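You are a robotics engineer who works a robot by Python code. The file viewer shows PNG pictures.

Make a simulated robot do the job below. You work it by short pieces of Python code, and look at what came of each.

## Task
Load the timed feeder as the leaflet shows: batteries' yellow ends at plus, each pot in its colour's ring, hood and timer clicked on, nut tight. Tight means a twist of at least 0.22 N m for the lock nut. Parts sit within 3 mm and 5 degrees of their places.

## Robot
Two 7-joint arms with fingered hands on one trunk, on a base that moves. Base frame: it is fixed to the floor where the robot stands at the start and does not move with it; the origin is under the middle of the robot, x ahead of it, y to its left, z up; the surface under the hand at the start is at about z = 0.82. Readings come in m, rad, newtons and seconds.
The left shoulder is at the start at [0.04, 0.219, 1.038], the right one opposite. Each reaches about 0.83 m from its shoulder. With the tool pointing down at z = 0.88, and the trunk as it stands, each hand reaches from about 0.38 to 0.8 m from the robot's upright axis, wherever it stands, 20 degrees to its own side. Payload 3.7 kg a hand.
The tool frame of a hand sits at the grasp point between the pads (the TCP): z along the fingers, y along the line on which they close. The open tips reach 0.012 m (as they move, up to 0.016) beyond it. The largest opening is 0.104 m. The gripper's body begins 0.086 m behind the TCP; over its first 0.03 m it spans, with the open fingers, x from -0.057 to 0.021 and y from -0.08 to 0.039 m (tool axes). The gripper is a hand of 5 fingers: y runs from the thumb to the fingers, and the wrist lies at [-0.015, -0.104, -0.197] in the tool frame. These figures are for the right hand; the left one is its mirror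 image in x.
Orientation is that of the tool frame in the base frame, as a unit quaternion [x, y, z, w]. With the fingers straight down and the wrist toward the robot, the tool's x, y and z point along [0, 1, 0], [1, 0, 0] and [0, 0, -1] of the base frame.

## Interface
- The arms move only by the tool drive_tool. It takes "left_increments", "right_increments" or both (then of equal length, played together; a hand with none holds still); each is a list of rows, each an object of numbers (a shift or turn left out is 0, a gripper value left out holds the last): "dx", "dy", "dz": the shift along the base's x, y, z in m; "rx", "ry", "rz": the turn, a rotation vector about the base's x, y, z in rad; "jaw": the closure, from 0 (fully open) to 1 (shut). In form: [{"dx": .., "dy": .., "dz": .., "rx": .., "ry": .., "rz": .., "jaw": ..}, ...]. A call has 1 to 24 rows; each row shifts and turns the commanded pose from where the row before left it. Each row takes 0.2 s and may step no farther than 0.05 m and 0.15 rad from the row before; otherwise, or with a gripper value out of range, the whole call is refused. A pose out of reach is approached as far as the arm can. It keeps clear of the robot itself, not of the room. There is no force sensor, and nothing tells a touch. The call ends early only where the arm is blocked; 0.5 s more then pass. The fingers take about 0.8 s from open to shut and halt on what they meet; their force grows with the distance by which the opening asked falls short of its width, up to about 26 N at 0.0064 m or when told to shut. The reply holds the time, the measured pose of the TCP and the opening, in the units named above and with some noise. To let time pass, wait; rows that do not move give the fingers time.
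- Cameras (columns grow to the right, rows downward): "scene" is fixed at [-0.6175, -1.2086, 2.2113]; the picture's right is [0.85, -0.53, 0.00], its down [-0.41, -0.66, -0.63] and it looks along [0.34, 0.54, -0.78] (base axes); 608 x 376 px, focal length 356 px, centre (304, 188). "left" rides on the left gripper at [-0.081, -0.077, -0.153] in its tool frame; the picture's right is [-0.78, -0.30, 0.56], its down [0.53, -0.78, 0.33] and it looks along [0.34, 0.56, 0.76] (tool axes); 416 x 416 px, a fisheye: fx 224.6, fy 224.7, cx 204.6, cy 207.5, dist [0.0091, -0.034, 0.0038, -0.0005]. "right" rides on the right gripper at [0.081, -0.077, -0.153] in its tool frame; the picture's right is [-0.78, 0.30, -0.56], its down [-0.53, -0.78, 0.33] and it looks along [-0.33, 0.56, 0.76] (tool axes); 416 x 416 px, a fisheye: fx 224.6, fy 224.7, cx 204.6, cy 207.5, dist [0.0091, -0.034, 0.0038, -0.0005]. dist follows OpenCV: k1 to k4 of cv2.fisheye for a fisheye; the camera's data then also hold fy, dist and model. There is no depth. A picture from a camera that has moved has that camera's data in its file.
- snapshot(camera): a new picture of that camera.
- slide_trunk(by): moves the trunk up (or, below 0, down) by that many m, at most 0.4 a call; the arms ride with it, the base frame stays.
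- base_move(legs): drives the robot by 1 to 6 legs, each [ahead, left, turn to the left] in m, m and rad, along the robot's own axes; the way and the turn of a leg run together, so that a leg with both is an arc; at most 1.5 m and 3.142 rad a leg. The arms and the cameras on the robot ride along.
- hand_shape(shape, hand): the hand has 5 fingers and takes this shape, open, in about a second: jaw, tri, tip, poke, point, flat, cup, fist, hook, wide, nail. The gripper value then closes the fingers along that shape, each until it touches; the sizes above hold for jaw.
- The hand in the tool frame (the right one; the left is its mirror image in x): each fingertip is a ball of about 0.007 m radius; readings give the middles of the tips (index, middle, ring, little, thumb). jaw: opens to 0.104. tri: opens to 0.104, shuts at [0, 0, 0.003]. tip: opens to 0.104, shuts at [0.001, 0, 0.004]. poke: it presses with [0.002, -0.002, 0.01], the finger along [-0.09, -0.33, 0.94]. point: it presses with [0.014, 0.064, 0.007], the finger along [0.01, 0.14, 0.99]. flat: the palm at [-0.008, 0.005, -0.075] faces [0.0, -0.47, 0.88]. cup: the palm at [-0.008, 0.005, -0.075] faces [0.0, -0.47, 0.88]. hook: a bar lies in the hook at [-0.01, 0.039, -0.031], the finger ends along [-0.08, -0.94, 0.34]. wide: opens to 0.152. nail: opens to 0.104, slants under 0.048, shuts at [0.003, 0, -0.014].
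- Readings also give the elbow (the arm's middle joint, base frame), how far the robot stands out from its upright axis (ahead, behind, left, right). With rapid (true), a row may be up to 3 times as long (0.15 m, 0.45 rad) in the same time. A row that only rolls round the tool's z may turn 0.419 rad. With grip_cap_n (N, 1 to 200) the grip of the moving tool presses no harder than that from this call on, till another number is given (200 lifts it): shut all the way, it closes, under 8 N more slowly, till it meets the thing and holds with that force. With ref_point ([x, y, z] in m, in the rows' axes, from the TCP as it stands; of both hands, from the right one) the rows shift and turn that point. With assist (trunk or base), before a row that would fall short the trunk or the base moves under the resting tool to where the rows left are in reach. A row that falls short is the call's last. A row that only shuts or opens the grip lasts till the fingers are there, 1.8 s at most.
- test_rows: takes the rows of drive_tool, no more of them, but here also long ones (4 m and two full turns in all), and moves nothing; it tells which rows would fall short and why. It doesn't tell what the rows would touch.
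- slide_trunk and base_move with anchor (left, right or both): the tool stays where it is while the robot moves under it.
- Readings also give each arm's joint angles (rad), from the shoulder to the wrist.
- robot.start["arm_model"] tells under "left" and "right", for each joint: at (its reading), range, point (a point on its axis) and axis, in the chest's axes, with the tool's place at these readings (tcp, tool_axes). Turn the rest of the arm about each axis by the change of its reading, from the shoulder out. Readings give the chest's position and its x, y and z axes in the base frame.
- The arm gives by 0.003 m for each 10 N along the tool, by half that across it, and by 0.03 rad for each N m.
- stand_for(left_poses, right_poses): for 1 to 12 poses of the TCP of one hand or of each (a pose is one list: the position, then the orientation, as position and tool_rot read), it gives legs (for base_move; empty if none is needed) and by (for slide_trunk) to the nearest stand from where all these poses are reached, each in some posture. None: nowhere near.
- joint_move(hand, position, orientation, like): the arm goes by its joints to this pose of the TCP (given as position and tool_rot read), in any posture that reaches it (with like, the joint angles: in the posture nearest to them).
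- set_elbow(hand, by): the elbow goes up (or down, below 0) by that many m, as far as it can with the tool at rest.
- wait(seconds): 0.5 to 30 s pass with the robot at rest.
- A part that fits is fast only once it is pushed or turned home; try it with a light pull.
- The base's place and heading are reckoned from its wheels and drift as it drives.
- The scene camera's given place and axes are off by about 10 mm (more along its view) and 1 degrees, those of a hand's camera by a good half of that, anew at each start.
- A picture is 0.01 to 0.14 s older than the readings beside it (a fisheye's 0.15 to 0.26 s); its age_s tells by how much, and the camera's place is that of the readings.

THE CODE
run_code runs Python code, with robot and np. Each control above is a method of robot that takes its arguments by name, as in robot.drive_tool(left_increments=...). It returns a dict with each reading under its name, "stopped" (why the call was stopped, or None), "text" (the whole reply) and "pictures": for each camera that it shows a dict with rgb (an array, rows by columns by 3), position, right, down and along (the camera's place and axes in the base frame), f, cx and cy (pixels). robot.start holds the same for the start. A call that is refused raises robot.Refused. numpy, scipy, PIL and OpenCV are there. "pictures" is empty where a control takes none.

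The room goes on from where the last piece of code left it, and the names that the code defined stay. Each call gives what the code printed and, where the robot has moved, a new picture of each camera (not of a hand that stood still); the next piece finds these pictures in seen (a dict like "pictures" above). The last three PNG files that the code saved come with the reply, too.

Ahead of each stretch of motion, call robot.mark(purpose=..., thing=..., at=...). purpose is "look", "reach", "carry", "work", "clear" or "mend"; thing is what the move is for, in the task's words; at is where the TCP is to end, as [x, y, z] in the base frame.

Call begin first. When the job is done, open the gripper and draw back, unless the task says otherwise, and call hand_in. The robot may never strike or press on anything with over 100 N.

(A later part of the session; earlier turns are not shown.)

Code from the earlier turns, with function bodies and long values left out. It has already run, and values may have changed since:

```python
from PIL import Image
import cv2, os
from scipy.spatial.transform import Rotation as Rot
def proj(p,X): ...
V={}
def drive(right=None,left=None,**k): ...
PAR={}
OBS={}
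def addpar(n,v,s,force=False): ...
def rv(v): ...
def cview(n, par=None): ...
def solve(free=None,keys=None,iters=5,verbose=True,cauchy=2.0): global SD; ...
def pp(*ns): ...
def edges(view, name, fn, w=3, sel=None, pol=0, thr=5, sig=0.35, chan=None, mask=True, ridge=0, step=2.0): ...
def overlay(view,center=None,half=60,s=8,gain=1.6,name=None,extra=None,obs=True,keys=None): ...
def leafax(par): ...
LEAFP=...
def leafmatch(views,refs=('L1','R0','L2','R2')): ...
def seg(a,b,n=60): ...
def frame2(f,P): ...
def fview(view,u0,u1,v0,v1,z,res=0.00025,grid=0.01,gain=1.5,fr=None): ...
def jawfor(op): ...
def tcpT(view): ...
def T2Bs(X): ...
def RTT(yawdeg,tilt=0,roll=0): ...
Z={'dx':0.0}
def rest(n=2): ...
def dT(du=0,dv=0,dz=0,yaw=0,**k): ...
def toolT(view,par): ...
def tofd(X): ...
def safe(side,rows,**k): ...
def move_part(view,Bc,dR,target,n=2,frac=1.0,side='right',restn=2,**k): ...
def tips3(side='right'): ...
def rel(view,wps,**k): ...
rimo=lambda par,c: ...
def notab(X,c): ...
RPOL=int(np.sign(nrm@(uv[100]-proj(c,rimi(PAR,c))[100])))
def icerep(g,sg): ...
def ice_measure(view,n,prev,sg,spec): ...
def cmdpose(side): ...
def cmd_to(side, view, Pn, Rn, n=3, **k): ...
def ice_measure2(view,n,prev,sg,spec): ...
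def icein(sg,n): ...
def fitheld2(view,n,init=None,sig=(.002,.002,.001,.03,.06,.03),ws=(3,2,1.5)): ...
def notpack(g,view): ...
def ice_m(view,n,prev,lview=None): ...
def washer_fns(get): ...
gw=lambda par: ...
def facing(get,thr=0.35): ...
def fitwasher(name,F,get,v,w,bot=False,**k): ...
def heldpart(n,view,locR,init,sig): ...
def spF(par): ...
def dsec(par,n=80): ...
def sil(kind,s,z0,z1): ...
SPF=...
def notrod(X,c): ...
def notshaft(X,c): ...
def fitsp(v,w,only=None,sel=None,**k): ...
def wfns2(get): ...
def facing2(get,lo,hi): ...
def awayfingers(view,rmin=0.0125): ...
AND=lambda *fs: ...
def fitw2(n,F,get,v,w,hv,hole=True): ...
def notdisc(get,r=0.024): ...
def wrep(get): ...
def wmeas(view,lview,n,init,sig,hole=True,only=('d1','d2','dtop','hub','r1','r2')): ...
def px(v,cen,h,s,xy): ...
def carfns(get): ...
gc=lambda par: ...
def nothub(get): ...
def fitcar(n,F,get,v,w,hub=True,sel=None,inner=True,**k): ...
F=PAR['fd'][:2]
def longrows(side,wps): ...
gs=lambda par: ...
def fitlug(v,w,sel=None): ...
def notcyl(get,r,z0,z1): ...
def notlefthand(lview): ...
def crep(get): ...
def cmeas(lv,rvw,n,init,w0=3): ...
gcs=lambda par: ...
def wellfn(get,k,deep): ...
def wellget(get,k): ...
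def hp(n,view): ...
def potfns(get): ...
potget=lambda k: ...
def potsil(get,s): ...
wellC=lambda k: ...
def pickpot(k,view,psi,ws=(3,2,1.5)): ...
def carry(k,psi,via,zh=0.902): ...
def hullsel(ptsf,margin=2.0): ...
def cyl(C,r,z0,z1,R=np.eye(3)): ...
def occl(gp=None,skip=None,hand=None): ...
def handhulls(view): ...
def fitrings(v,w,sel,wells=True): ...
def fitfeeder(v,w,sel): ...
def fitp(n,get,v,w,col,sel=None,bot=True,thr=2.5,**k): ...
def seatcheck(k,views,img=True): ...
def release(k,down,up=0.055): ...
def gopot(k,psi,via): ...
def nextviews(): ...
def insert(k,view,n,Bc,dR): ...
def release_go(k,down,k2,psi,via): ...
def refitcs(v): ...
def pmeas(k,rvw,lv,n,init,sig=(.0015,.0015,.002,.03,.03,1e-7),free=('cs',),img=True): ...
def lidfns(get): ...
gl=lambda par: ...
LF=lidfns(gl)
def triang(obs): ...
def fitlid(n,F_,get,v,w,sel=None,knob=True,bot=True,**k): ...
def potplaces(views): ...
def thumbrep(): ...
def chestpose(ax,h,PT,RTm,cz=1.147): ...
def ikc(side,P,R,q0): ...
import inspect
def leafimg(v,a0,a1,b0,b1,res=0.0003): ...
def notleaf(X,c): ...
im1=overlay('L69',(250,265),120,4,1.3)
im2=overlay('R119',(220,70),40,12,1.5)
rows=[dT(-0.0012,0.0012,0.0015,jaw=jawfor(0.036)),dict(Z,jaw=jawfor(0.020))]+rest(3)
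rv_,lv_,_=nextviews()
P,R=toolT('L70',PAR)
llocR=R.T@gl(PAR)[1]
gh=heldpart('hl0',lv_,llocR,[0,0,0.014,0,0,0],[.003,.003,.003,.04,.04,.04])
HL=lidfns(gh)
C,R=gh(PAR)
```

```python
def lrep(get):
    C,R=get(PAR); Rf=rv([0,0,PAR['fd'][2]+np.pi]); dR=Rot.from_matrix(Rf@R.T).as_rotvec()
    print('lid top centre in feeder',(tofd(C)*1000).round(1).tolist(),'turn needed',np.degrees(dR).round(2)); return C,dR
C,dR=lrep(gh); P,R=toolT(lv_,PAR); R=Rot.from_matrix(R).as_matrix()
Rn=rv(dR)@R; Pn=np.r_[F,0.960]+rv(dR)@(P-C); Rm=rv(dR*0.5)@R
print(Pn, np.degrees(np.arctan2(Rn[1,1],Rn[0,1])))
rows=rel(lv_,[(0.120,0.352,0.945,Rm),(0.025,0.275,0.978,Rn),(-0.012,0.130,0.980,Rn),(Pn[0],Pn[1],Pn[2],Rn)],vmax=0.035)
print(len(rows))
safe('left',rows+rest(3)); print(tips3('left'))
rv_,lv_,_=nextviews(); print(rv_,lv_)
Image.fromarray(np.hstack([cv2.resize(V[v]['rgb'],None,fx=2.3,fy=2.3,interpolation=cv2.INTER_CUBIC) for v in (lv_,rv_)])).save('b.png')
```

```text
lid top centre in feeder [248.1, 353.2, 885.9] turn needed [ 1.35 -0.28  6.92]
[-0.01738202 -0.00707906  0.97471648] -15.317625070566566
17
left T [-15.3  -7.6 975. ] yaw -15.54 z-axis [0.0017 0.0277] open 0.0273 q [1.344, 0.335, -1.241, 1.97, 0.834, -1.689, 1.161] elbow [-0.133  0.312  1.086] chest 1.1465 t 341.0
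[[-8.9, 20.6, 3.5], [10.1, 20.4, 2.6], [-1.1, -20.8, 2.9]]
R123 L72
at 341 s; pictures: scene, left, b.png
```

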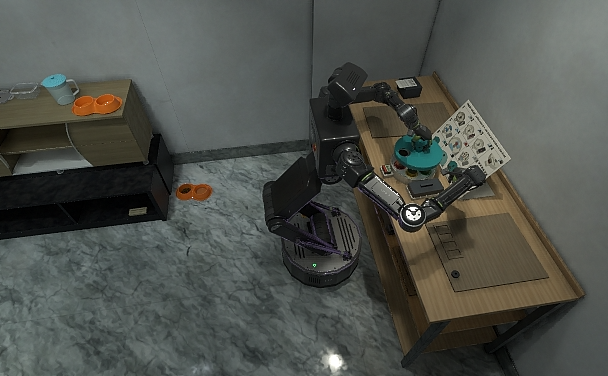

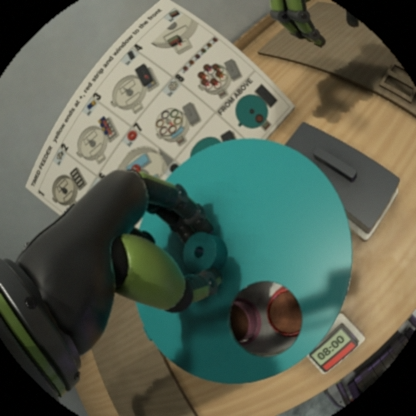

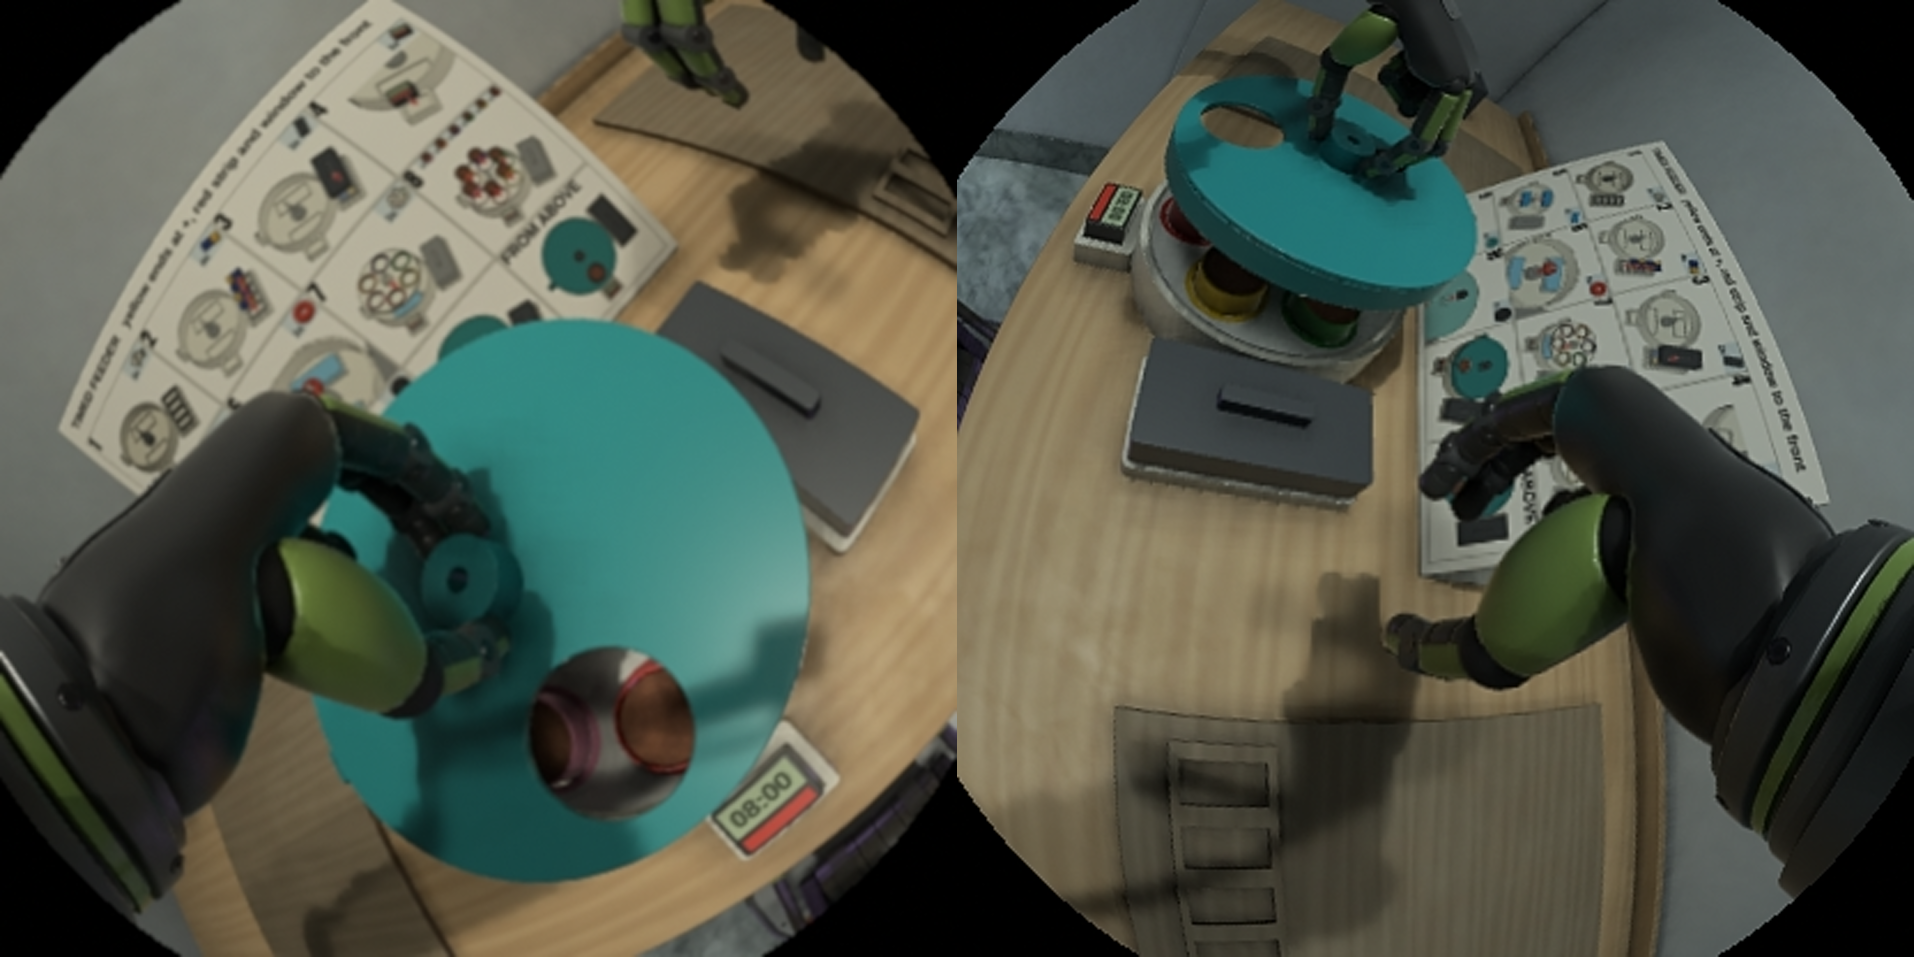

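```python
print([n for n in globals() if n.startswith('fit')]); 
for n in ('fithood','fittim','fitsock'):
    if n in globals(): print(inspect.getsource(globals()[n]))
print(SPF.keys(), PAR['sp'],PAR['spo'],PAR['sptop']); 
pp('hood','hdim','rib','tim','tdim','sock','tdec','hout','plin')
print([k for k in PAR if k.startswith('lp')], LEAFP)
```

```text
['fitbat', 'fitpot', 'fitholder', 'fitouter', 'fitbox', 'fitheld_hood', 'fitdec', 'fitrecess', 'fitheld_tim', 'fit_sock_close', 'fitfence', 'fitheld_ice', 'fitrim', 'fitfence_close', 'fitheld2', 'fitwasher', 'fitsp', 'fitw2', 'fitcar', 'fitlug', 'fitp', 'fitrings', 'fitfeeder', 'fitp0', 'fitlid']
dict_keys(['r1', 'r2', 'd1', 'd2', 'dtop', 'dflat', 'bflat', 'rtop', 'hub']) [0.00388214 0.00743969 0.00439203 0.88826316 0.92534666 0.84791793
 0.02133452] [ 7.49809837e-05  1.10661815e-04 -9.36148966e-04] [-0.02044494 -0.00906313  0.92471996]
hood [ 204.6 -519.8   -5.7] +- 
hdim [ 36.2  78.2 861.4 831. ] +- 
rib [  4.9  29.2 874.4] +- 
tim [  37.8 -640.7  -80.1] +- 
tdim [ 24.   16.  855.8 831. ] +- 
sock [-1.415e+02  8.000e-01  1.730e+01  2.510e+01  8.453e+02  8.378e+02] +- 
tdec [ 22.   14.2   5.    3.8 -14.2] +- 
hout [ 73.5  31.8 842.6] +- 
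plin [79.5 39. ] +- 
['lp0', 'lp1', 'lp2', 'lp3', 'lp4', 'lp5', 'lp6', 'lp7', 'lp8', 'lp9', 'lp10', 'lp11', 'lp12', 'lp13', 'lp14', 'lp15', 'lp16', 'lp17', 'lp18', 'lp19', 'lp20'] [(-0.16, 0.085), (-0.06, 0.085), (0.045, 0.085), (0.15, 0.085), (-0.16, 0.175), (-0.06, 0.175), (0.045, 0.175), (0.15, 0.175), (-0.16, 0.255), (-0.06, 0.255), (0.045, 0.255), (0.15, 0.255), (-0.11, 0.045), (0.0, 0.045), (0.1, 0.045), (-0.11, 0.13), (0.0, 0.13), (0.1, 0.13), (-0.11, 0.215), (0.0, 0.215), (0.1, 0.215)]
at 341 s; pictures: none, as the robot has not moved
```

```python
Image.fromarray(np.hstack([fview(v,-0.175,-0.11,-0.04,0.04,0.862,res=0.00015,gain=1.2) for v in ('L72','R123','L67')])).save('a.png')
Image.fromarray(np.hstack([fview(v,-0.10,0.10,-0.21,-0.10,0.8705,res=0.00025,gain=2.2) for v in ('L72','R123','L67')])).save('b.png')
```

```text
at 341 s; pictures: a.png, b.png
```

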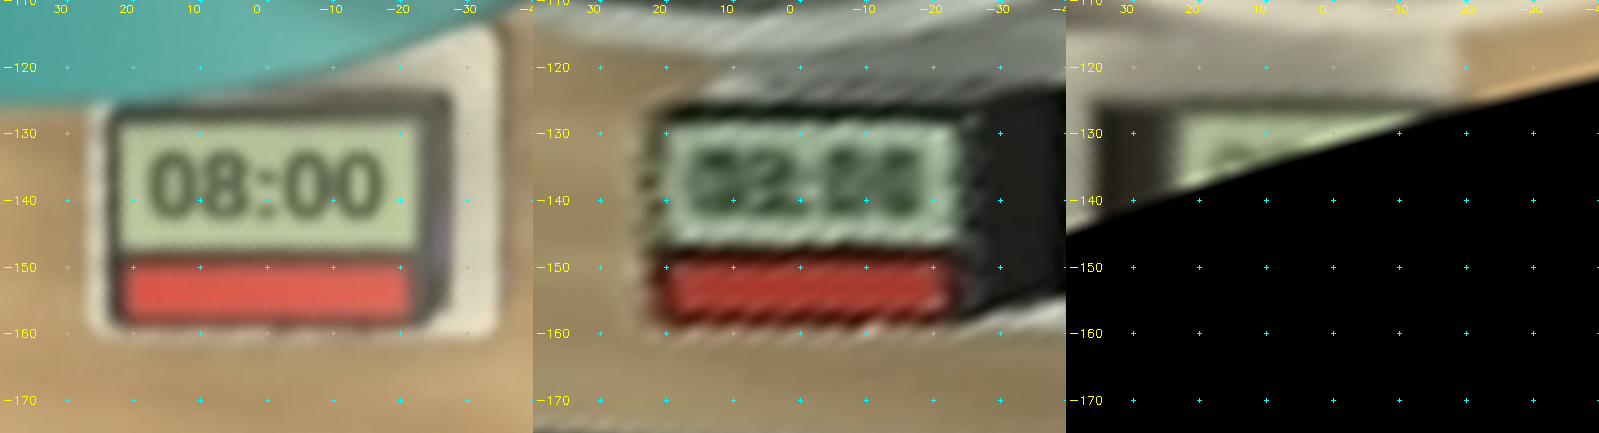

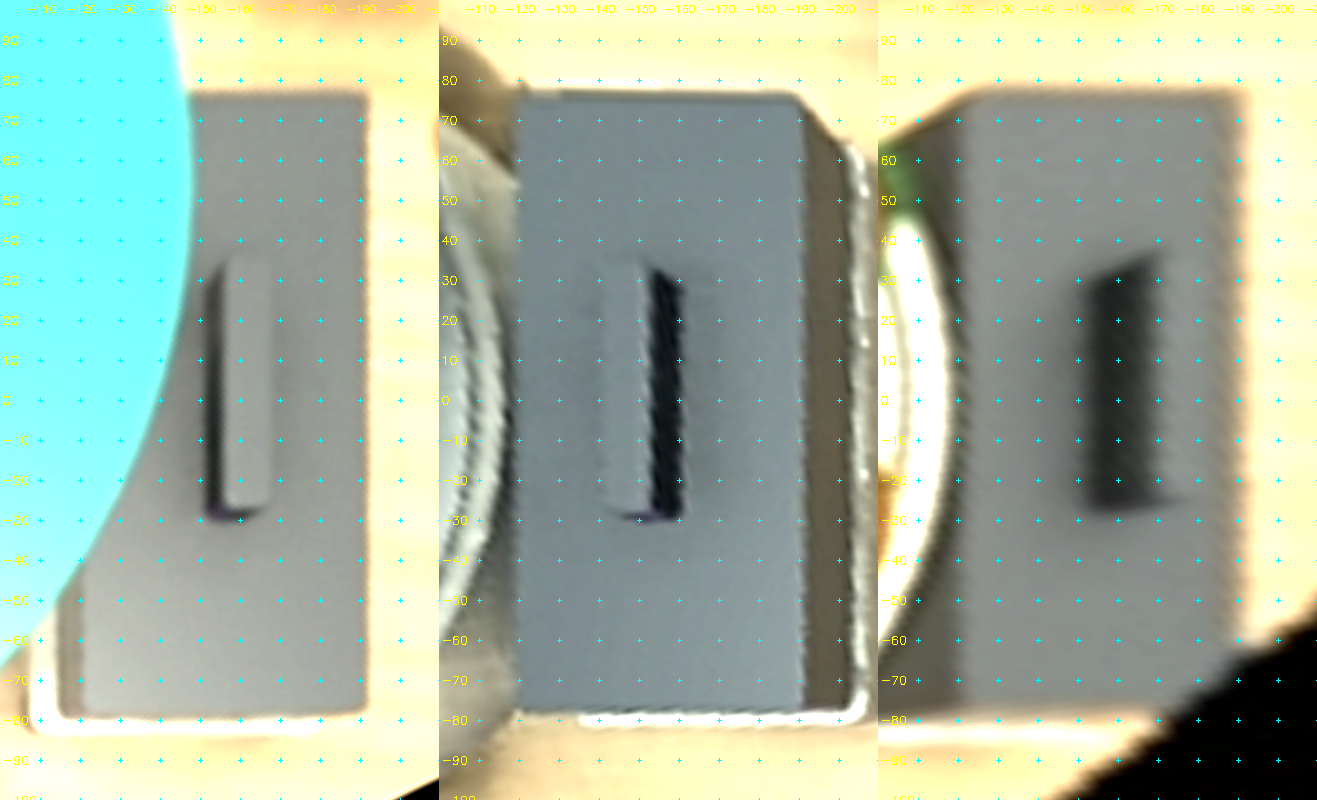

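```python
for v in V:
    if V[v]['cam']=='left' and '_' not in v and int(v[1:])>=24:
        P,R=tcpT(v); print(v,(P*1000).round(0),round(np.degrees(np.arctan2(R[1,1],R[0,1]))),end=' | ')
print()
for v in V:
    if V[v]['cam']=='right' and '_' not in v and v[1:].isdigit() and int(v[1:])>=70:
        P,R=tcpT(v); print(v,(P*1000).round(0),round(np.degrees(np.arctan2(R[1,1],R[0,1]))),end=' | ')
```

```text
L24 [ -72.  270. 1030.] -20 | L25 [ -72.  270. 1030.] -20 | L26 [ -72.  270. 1029.] -20 | L27 [ -71.  269. 1029.] -20 | L28 [-31. 375. 893.] 26 | L29 [-30. 376. 857.] 26 | L30 [-31. 380. 886.] 26 | L31 [-16.  -5. 954.] 33 | L32 [-17.  -7. 943.] 33 | L33 [-18. -10. 916.] 33 | L34 [-16.  -8. 915.] 34 | L35 [-17.  -8. 907.] 34 | L36 [-16.  -7. 882.] 34 | L37 [ -58.  268. 1012.] -20 | L38 [ -59.  269. 1011.] -20 | L39 [ -59.  269. 1011.] -20 | L40 [ -59.  269. 1011.] -20 | L41 [ -59.  269. 1011.] -20 | L42 [ -58.  268. 1011.] -20 | L43 [ -58.  268. 1012.] -20 | L44 [ -58.  268. 1012.] -20 | L45 [ -58.  268. 1012.] -20 | L46 [ -58.  269. 1011.] -20 | L47 [ -58.  269. 1010.] -20 | L48 [ -58.  269. 1010.] -20 | L49 [ -58.  269. 1010.] -20 | L50 [ -58.  267. 1012.] -20 | L51 [ -58.  269. 1011.] -20 | L52 [ -58.  268. 1011.] -20 | L53 [ -58.  268. 1011.] -20 | L54 [ -58.  268. 1011.] -20 | L55 [ -58.  269. 1011.] -20 | L56 [ -59.  269. 1012.] -20 | L57 [ -59.  269. 1012.] -20 | L58 [ -59.  269. 1012.] -20 | L59 [ -58.  268. 1011.] -20 | L60 [ -57.  270. 1011.] -20 | L61 [ -57.  270. 1010.] -20 | L62 [ -57.  270. 1011.] -20 | L63 [ -57.  270. 1010.] -20 | L64 [ -57.  270. 1011.] -20 | L65 [ -57.  270. 1011.] -20 | L66 [ -57.  270. 1010.] -20 | L67 [ -58.  268. 1012.] -20 | L68 [ 113.  362. 1010.] -42 | L69 [219. 356. 900.] -22 | L70 [220. 355. 866.] -22 | L71 [214. 357. 901.] -22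 | L72 [-15.  -8. 975.] -16 | 
R70 [-76. -28. 846.] 2 | R71 [-76. -39. 915.] 2 | R72 [ 279. -562.  872.] -35 | R73 [ 278. -562.  848.] -36 | R74 [ 279. -565.  843.] -35 | R75 [ 279. -564.  867.] -35 | R76 [-16.  -7. 944.] 3 | R77 [-18.  -7. 902.] 4 | R78 [-18.  -8. 893.] 3 | R79 [-17.  -8. 882.] 3 | R80 [-18.  -9. 859.] 3 | R81 [  38. -290.  989.] 70 | R82 [  39. -291.  988.] 70 | R83 [  39. -291.  988.] 70 | R84 [  39. -291.  988.] 70 | R85 [  39. -291.  988.] 70 | R86 [  39. -291.  988.] 70 | R87 [  39. -291.  989.] 70 | R88 [  89. -377.  880.] 50 | R89 [ 16.  58. 903.] 45 | R90 [ 18.  59. 893.] 45 | R91 [ 18.  57. 890.] 45 | R92 [ 17.  58. 948.] 45 | R93 [ 285. -487.  882.] 15 | R94 [-55.  53. 898.] 42 | R95 [-58.  53. 896.] 42 | R96 [-55.  55. 888.] 42 | R97 [  79. -483.  882.] 25 | R98 [-90. -11. 900.] 24 | R99 [-90.  -7. 895.] 24 | R100 [-89.  -4. 888.] 24 | R101 [ 291. -631.  881.] 0 | R102 [-54. -67. 900.] 12 | R103 [-53. -66. 894.] 12 | R104 [-54. -65. 890.] 12 | R105 [-51. -65. 890.] 12 | R106 [ 203. -390.  881.] 24 | R107 [ 21. -68. 899.] 28 | R108 [ 20. -65. 893.] 28 | R109 [ 20. -67. 889.] 28 | R110 [ 286. -387.  884.] 14 | R111 [ 55.  -5. 900.] 16 | R112 [ 54.  -0. 900.] 16 | R113 [ 53.  -1. 890.] 16 | R114 [ 53.  -2. 957.] 16 | R115 [ 81.  45. 886.] 16 | R116 [ 81.  40. 886.] 16 | R117 [ 82.  38. 886.] 16 | R118 [ 105. -350.  990.] 90 | R119 [  32. -273.  991.] 68 | R120 [  32. -273.  990.] 68 | R121 [  32. -273.  990.] 68 | R122 [  32. -273.  990.] 68 | R123 [  31. -274.  990.] 68 |
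at 341 s; pictures: none, as the robot has not moved
```

```python
addpar('tl',[-0.1422,0.0,0.862,0.0],[.002,.002,.002,.02],force=True)
addpar('hl',[0.0,-0.1555,0.8705,0.0,0.0778,0.036],[.002,.002,.001,.01,.001,.001],force=True)
addpar('td2',[0.0217,0.0147,-0.0050,-0.0070,-0.0147],[.001]*5,force=True)
def tlX(par,a,b): t=par['tl']; return frame2(par['fd'],frame2([t[0],t[1],t[3]],seg(np.r_[a,t[2]],np.r_[b,t[2]],40)))
def hlX(par,a,b): t=par['hl']; return frame2(par['fd'],frame2([t[0],t[1],t[3]],seg(np.r_[a,t[2]],np.r_[b,t[2]],80)))
# polylines run counter-clockwise round the bright/own region
TLF={'gt':(lambda par,c:tlX(par,(par['td2'][1],-.017),(par['td2'][1],.017)),[0,1,0]),
     'gb':(lambda par,c:tlX(par,(par['td2'][2],.017),(par['td2'][2],-.017)),[0,1,0]),
     'gl':(lambda par,c:tlX(par,(.012,par['td2'][0]),(-.002,par['td2'][0])),[0,1,0]),
     'gr':(lambda par,c:tlX(par,(-.002,-par['td2'][0]),(.012,-par['td2'][0])),[0,1,0]),
     'rb':(lambda par,c:tlX(par,(par['td2'][4],.017),(par['td2'][4],-.017)),[1,-.5,-.5])}
HLF={'hf':lambda par,c:hlX(par,(-par['hl'][4],.03),(-par['hl'][4],-.03)),'hb':lambda par,c:hlX(par,(par['hl'][4],-.03),(par['hl'][4],.03)),
     'hr':lambda par,c:hlX(par,(-.07,-par['hl'][5]),(.07,-par['hl'][5])),'hl':lambda par,c:hlX(par,(.07,par['hl'][5]),(-.07,par['hl'][5]))}
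def fitmarks(v,w,sel=None,hood=('hf','hb','hr')):
    for e,(f,ch) in TLF.items(): edges(v,'tl'+e,f,w=min(w,2),thr=8,step=1.5,chan=ch,pol=-RPOL,sel=sel)
    for e in hood: edges(v,'hl'+e,HLF[e],w=w,thr=6,step=2.5,chan=[1,0,-.7],pol=RPOL,sel=sel)
def leafmatch2(v,sel):
    leafmatch([v]); c=cview(v); o,e1,e2=leafax(PAR)
    for i in range(len(LEAFP)):
        k=(v,'lp%d'%i)
        if k in OBS:
            ab=PAR['lp%d'%i]; X=np.array([o+(ab[0]+a)*e1+(ab[1]+b)*e2 for a in(-.03,0,.03) for b in(-.03,0,.03)])
            if not sel(X,c).all(): OBS.pop(k)
OBS.clear()
REFV=['R119','R118','L67','L68','R96','R100','R105','R117']
for w in (2.5,2,1.5,1.5):
    for v in REFV:
        s=occl()
        edges(v,'rimo',rimo,w=w,pol=-RPOL,thr=10,sel=AND(notab,s),step=3); fitlug(v,w,s); leafmatch([v]); fitmarks(v,w,sel=s)
        fitsp(v,w,only=('r1','r2'))
        if v in('R119','R118','L67','L68','R117'): fitrings(v,w,s)
    solve(free=lambda m:m in('tl','hl','td2','spo') or m.startswith('vn_'),verbose=(w==1.5))
pp('tl','hl','td2','spo',*['vn_'+v for v in REFV])
for v in REFV: print(v,{k[1]:len(o['idx']) for k,o in OBS.items() if k[0]==v and k[1].startswith(('tl','hl','sp'))})
Image.fromarray(np.hstack([overlay('R119',(130,140),90,5,1.3),overlay('R100',(208,208),225,2,1.3)])).save('a.png')
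```

```text
n 2025 median|r| 0.36 out 0.01
n 2024 median|r| 0.36 out 0.009
tl [-141.7    0.   861.6    1.7] +- [0.6 0.1 0.2 2.4]
hl [ 0.000e+00 -1.550e+02  8.728e+02  2.000e-01  7.750e+01  3.590e+01] +- [0.1 1.  0.3 2.6 0.1 0.9]
td2 [ 22.   13.9  -4.2  -7.  -14.6] +- [0.  0.6 0.6 1.  0.6]
spo [-0.1  0.2  0.2] +- [ 0.1  0.1 20. ]
vn_R119 [ 0.8 -0.6  0.5  0.3  0.5  0.3] +- [0.3 0.3 0.3 0.9 0.7 0.6]
vn_R118 [-0.4 -0.3 -1.2 -1.3 -0.4  2.5] +- [0.4 0.4 0.3 0.9 0.8 0.6]
vn_L67 [ 0.2 -0.3  0.4 -0.1  2.5  0.4] +- [0.3 0.3 0.3 0.7 0.8 0.6]
vn_L68 [-0.  -1.6 -0.5  1.6 -0.3 -1. ] +- [0.4 0.3 0.3 0.8 0.9 0.7]
vn_R96 [-0.9 -0.1 -1.2 -1.4  1.3  4. ] +- [0.2 0.2 0.1 0.7 0.7 0.5]
vn_R100 [ 0.3  1.2 -1.3 -0.5  0.5  1.1] +- [0.2 0.2 0.1 0.7 0.7 0.4]
vn_R105 [ 0.6  1.1  0.5 -3.3 -0.1  2.6] +- [0.2 0.2 0.1 0.7 0.6 0.4]
vn_R117 [-0.2  0.5 -0.6 -3.3  3.8  2.7] +- [0.2 0.1 0.1 0.5 0.7 0.3]
R119 {'tlgt': 8, 'tlgb': 8, 'tlgl': 5, 'tlgr': 5, 'tlrb': 8, 'hlhf': 15, 'hlhb': 13, 'hlhr': 0, 'spr1': 8, 'spr2': 2}
R118 {'tlgt': 6, 'tlgb': 6, 'tlgl': 1, 'tlgr': 4, 'tlrb': 6, 'hlhf': 10, 'hlhb': 10, 'hlhr': 0, 'spr1': 7, 'spr2': 7}
L67 {'tlgt': 4, 'tlgl': 2, 'hlhb': 7, 'hlhr': 10, 'spr1': 7, 'spr2': 7}
L68 {'hlhb': 3, 'hlhr': 3, 'spr1': 7, 'spr2': 2}
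R96 {'tlgt': 20, 'tlgb': 20, 'tlgl': 10, 'tlgr': 10, 'tlrb': 20, 'hlhf': 0, 'hlhb': 11, 'hlhr': 20, 'spr1': 4, 'spr2': 13}
R100 {'tlgt': 20, 'tlgb': 20, 'tlgl': 10, 'tlgr': 10, 'tlrb': 20, 'hlhf': 0, 'hlhr': 13}
R105 {'tlgt': 20, 'tlgb': 20, 'tlgl': 10, 'tlgr': 10, 'tlrb': 20, 'hlhf': 0, 'hlhr': 23, 'spr1': 12, 'spr2': 12}
R117 {'hlhb': 10, 'hlhr': 16, 'spr1': 12, 'spr2': 7}
at 341 s; pictures: a.png
```

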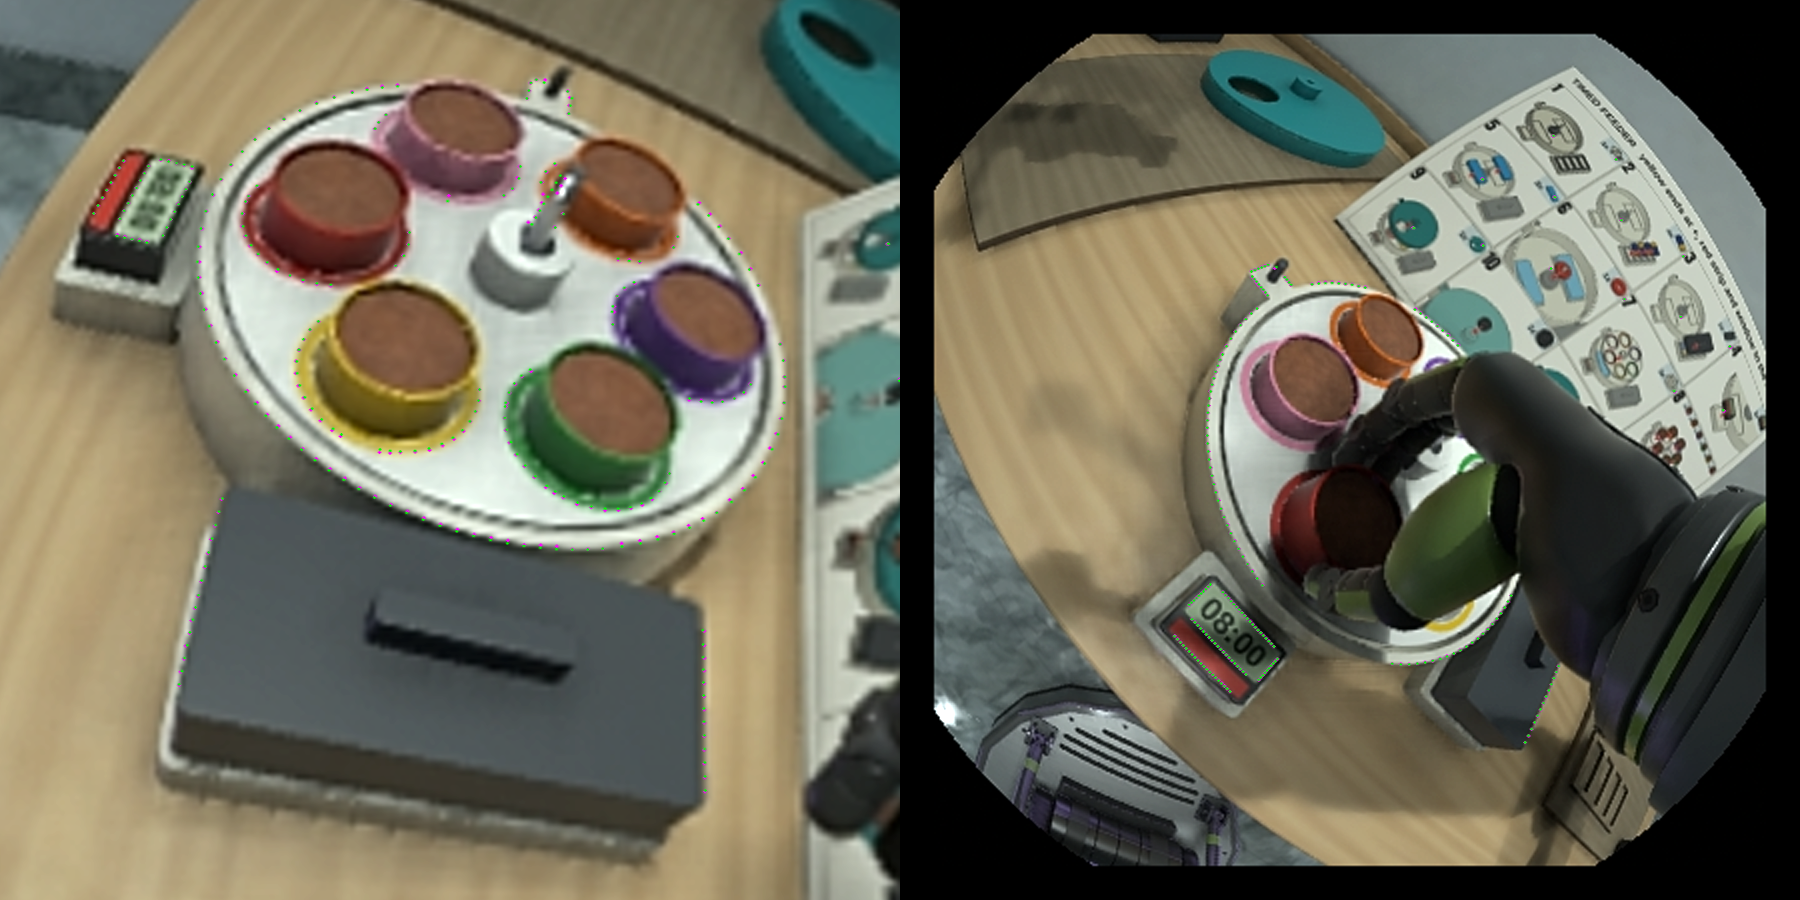

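```python
for k in [k for k in OBS if k[1]=='hlhr' and k[0] in('R96','R100','R105','R117')]: OBS.pop(k)
addpar('hl',[0.0,-0.1555,0.8708,0.0,0.0778,0.036],[.002,.002,.0004,.01,.001,.0003],force=True)
solve(free=lambda m:m in('tl','hl','td2','spo') or m.startswith('vn_')); pp('tl','hl','td2')
def lmeas(lv,rvw,n,init,w0=3,show_=True,rim=True):
    OBS.clear(); gh=heldpart(n,lv,llocR,init,[.002,.002,.002,.03,.03,.03]); HL=lidfns(gh)
    for w in (w0,2,1.5): fitlid(n,HL,gh,lv,w,bot=False); solve(free=lambda m:m==n,verbose=False)
    nc=notcyl(gh,0.117,0,-0.0225); nl=notlefthand(lv)
    for w in (3,2,1.5,1.2):
        fitlid(n,HL,gh,lv,w,bot=False); fitlid(n,HL,gh,rvw,w,knob=False,sel=nl)
        for v in (lv,rvw): leafmatch2(v,AND(nc,nl) if v==rvw else nc); fitmarks(v,max(w,1.5),sel=nc,hood=('hf','hb','hr') if v==lv else ('hf','hb'))
        if rim: edges(rvw,'rimo',rimo,w=max(w,1.5),pol=-RPOL,thr=5,sel=AND(notab,nc),step=3)
        solve(free=lambda m:m in(n,'vn_'+lv,'vn_'+rvw),verbose=(w==1.2))
    pp(n,'vn_'+lv,'vn_'+rvw); C,dR=lrep(gh)
    if show_:
        im1=overlay(lv,(250,230),160,3,1.1); im2=overlay(rvw,(140,120),96,5,1.4); Image.fromarray(np.hstack([im1,im2])).save('a.png')
    return gh,C,dR
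gh,C,dR=lmeas('L72','R123','hl1',PAR['hl0'].copy())
```

```text
n 1952 median|r| 0.36 out 0.01
tl [-141.7    0.   861.6    1.8] +- [0.6 0.1 0.2 2.4]
hl [ 2.000e-01 -1.546e+02  8.717e+02 -3.900e+00  7.780e+01  3.600e+01] +- [0.1 0.7 0.3 3.7 0.1 0.3]
td2 [ 22.1  13.9  -4.2  -7.  -14.6] +- [0.  0.6 0.6 1.  0.6]
n 649 median|r| 0.52 out 0.009
hl1 [ -0.4  -0.3  14.9  -6.3 -35.2  25.4] +- [0.  0.1 0.1 1.1 1.2 1.3]
vn_L72 [-0.4  0.   1.1 -1.1 -2.5 -2.3] +- [0.2 0.2 0.1 0.7 0.7 0.4]
vn_R123 [ 1.   0.1  0.9  1.6 -1.   0.5] +- [0.3 0.3 0.2 0.8 0.7 0.6]
lid top centre in feeder [3.2, 0.2, 959.7] turn needed [ 0.8  -0.1   0.31]
at 341 s; pictures: a.png
```

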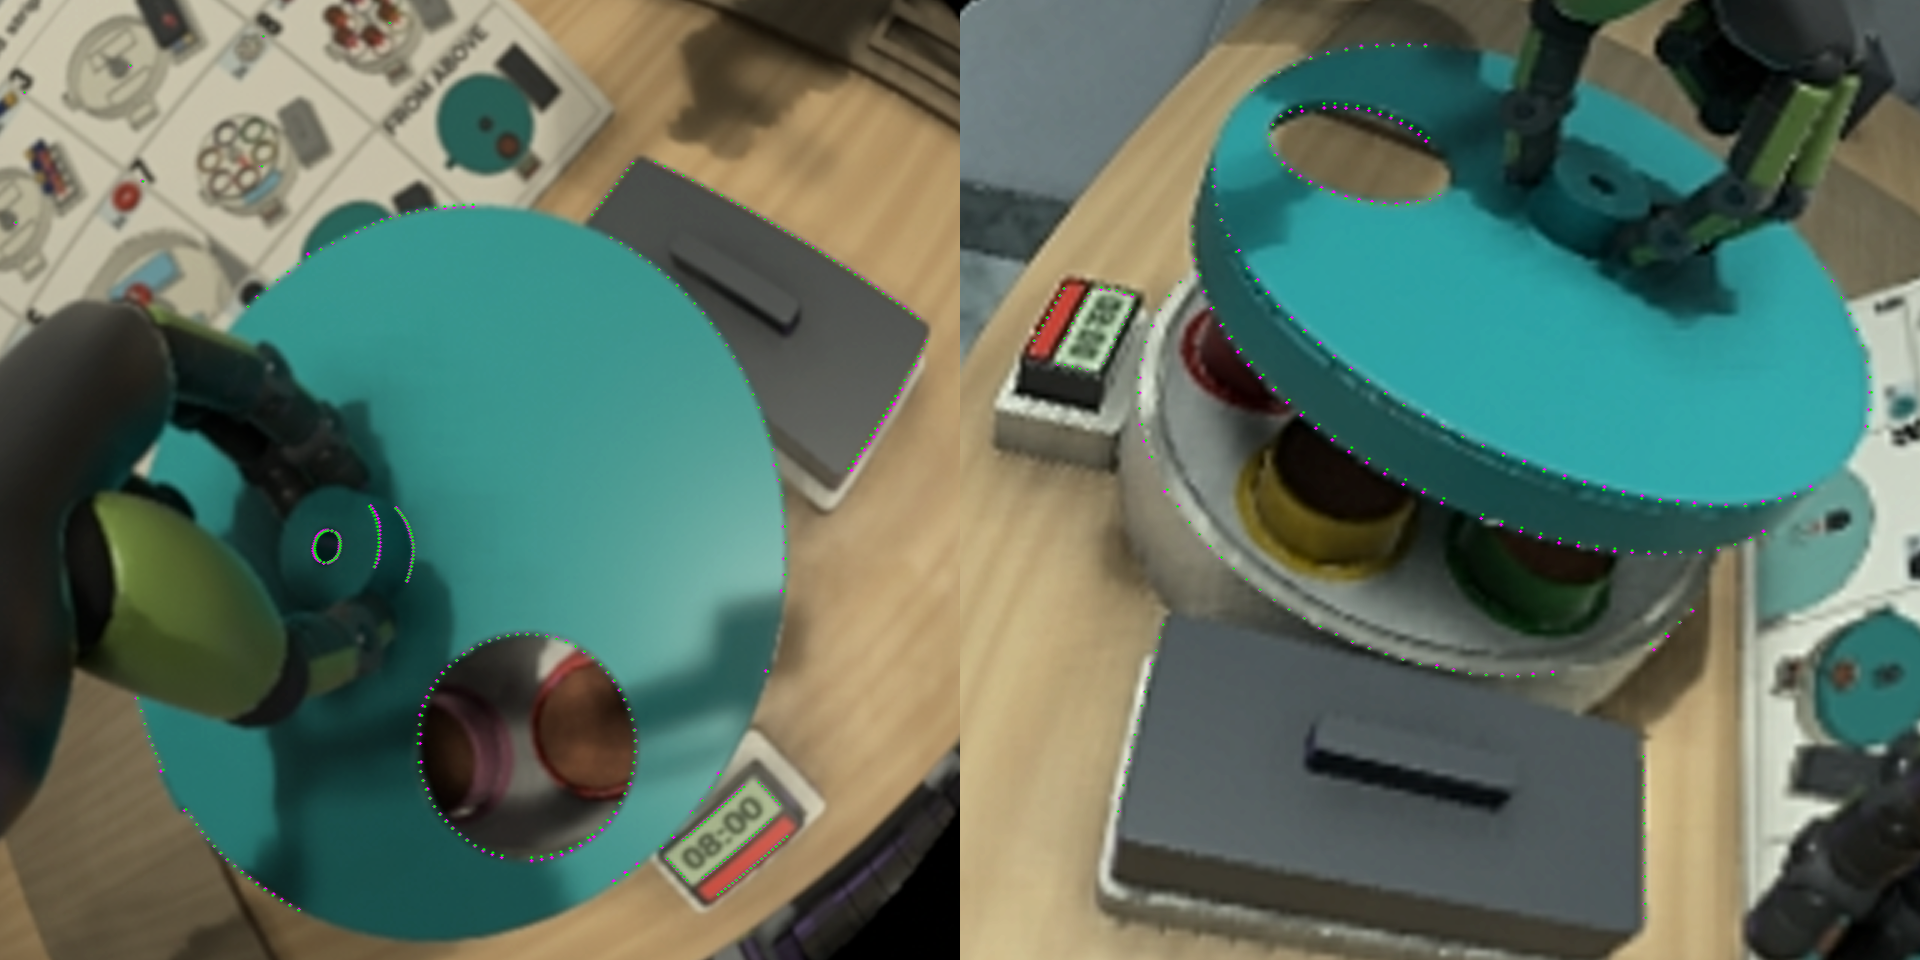

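```python
ld0=PAR['ld'].copy(); addpar('ld',ld0,[.0005,.001,.0004,.0003,.0003,.0004,.0002],force=True)
solve(free=lambda m:m in('hl1','vn_L72','vn_R123','ld')); pp('ld','hl1'); C,dR=lrep(gh)
def lid_to(view,gh,z,off=(0,0),n=3,frac=1.0):
    C,dR=lrep(gh); P,R=toolT(view,PAR); R=Rot.from_matrix(R).as_matrix(); Rr=rv(dR*frac)
    tgt=frame2(PAR['fd'],[off[0],off[1],z]); return move_part(view,C,dR,tgt,n=n,frac=frac)
rows=lid_to('L72',gh,0.9335,n=3); print(rows[0])
safe('left',rows+rest(3))
rv_,lv_,_=nextviews(); print(rv_,lv_)
gh,C,dR=lmeas(lv_,rv_,'hl2',PAR['hl1'].copy())
```

```text
n 649 median|r| 0.41 out 0.012
ld [115.4  23.   72.3  29.4  17.   17.3   4.6] +- [0.1 0.2 0.1 0.1 0.1 0.1 0.1]
hl1 [ -0.6  -0.4  14.2  -6.1 -35.5  24.5] +- [0.1 0.1 0.2 1.3 1.6 1.8]
lid top centre in feeder [3.0, -0.0, 960.3] turn needed [ 0.79 -0.1   0.25]
lid top centre in feeder [3.0, -0.0, 960.3] turn needed [ 0.79 -0.1   0.25]
{'dx': -0.0009628572227188088, 'dy': 0.0002840547957409367, 'dz': -0.008940483364558919, 'rx': 0.004048896411140327, 'ry': -0.0022939055515507774, 'rz': 0.0014552497472414747}
left T [-18.7  -7.7 947.4] yaw -15.00 z-axis [0.0053 0.0458] open 0.0273 q [1.302, 0.333, -1.286, 1.977, 0.775, -1.679, 1.182] elbow [-0.135  0.309  1.07 ] chest 1.1465 t 342.3
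R124 L73
n 631 median|r| 0.37 out 0.002
hl2 [ -0.7  -0.5  14.3  -4.4 -41.6  25.5] +- [0.  0.1 0.1 1.2 1.3 1.3]
vn_L73 [-1.3  0.2 -0.  -1.  -0.7 -0.8] +- [0.2 0.2 0.1 0.7 0.6 0.4]
vn_R124 [ 1.1 -0.5  0.8  0.6 -0.8  0.1] +- [0.3 0.3 0.2 0.8 0.7 0.6]
lid top centre in feeder [-0.9, 0.5, 933.9] turn needed [ 0.11 -0.18 -0.12]
at 342 s; pictures: scene, left, a.png
```

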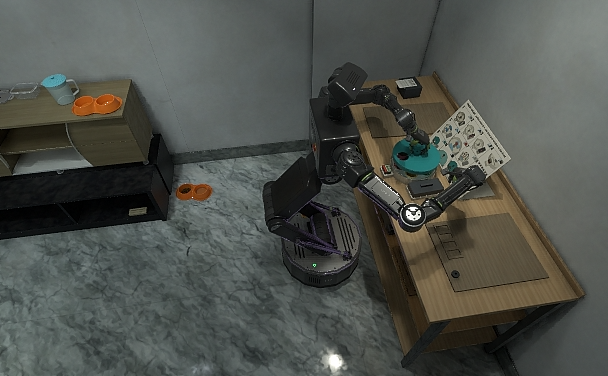

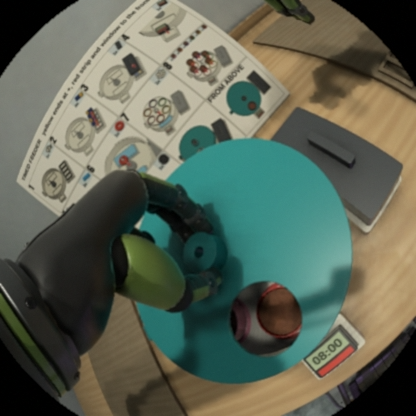

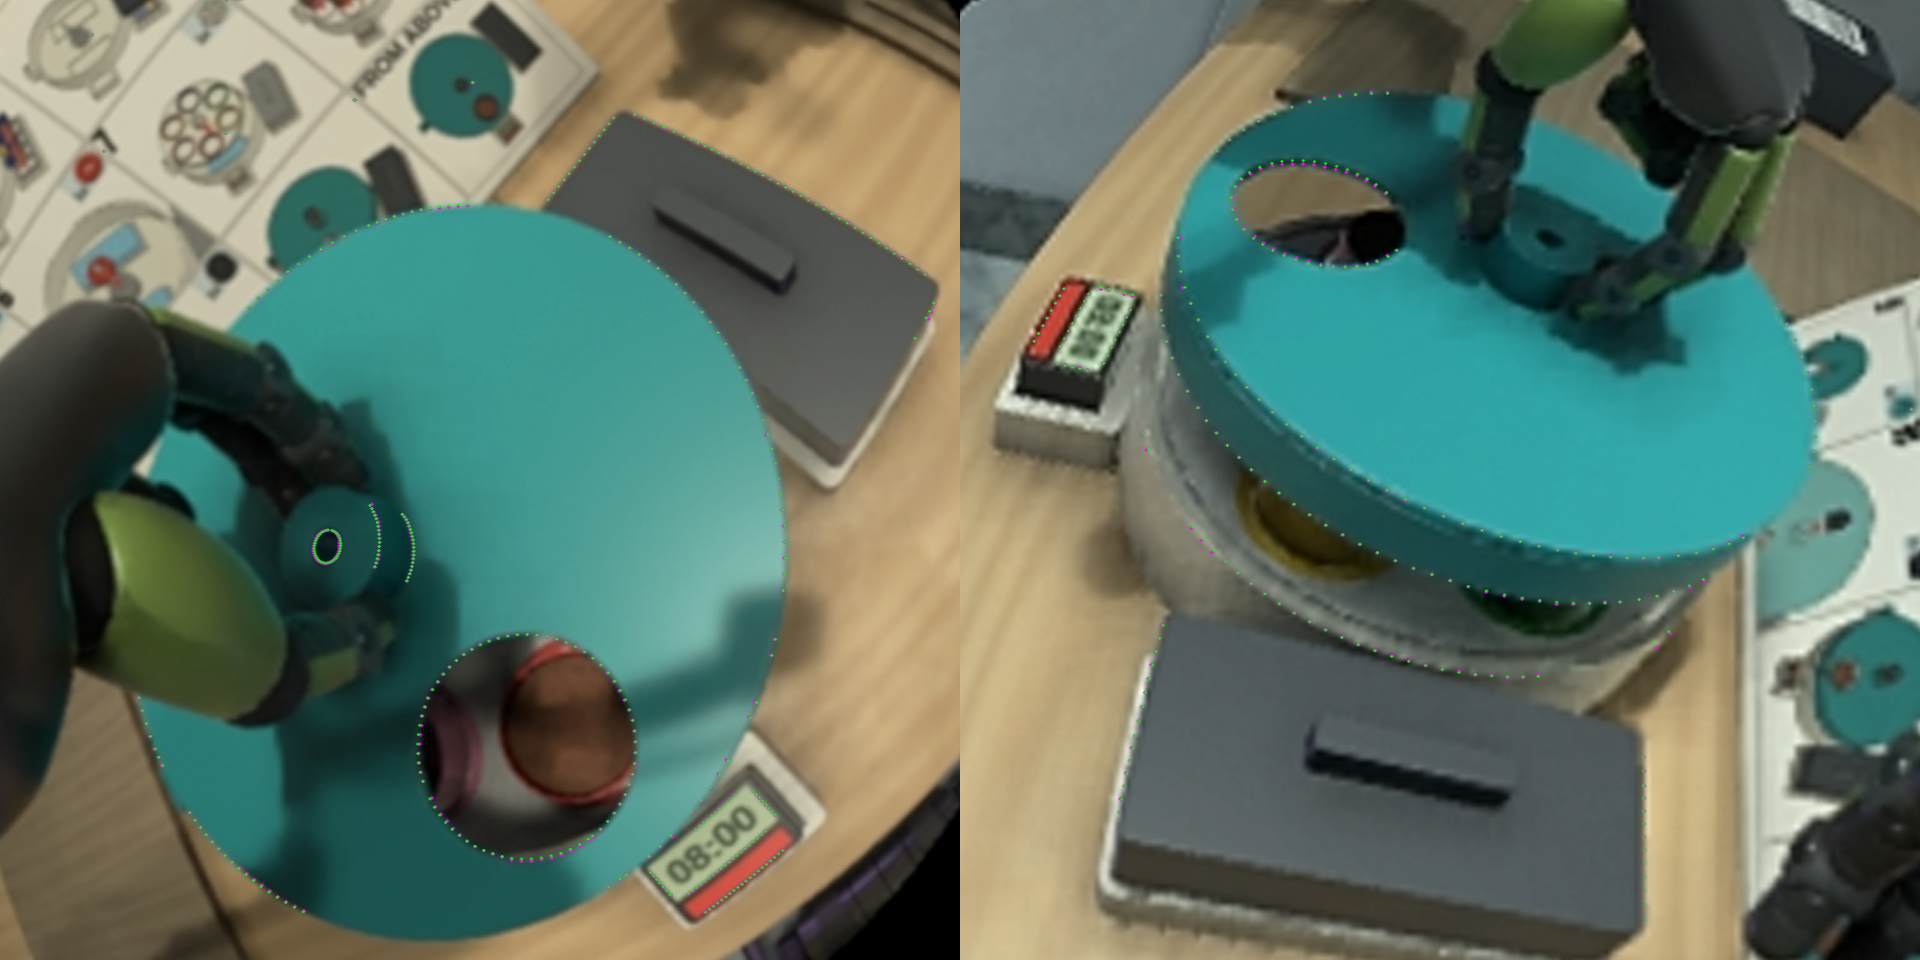

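```python
C,dR=lrep(gh)
d=frame2(PAR['fd'],[-0.0001,0.0002,0])-C
rows=[dT(d[0],d[1],-0.003),dT(0,0,-0.0035),dT(0,0,-0.0035)]
drive(left=rows+rest(3))
rv_,lv_,_=nextviews(); print(rv_,lv_)
gh,C,dR=lmeas(lv_,rv_,'hl3',PAR['hl2'].copy()); print(tips3('left'))
```

```text
lid top centre in feeder [-0.9, 0.5, 933.9] turn needed [ 0.11 -0.18 -0.12]
left T [-17.3  -8.8 938.7] yaw -15.04 z-axis [0.0041 0.0434] open 0.0273 q [1.286, 0.339, -1.297, 1.972, 0.756, -1.663, 1.18] elbow [-0.141  0.31   1.065] chest 1.1464 t 343.6
R125 L74
n 648 median|r| 0.37 out 0.003
hl3 [ -0.7  -0.4  14.4  -4.5 -45.   26.8] +- [0.  0.1 0.1 1.2 1.2 1.3]
vn_L74 [-2.2  0.9  0.6 -2.  -2.7 -0.4] +- [0.1 0.2 0.1 0.7 0.6 0.4]
vn_R125 [ 1.  -0.4  0.8  0.6 -0.8  0. ] +- [0.3 0.3 0.2 0.9 0.7 0.6]
lid top centre in feeder [1.0, 0.9, 925.0] turn needed [ 0.31 -0.25 -0.06]
[[-8.9, 20.6, 3.5], [10.1, 20.4, 2.6], [-1.1, -20.8, 2.9]]
at 344 s; pictures: scene, left, a.png
```

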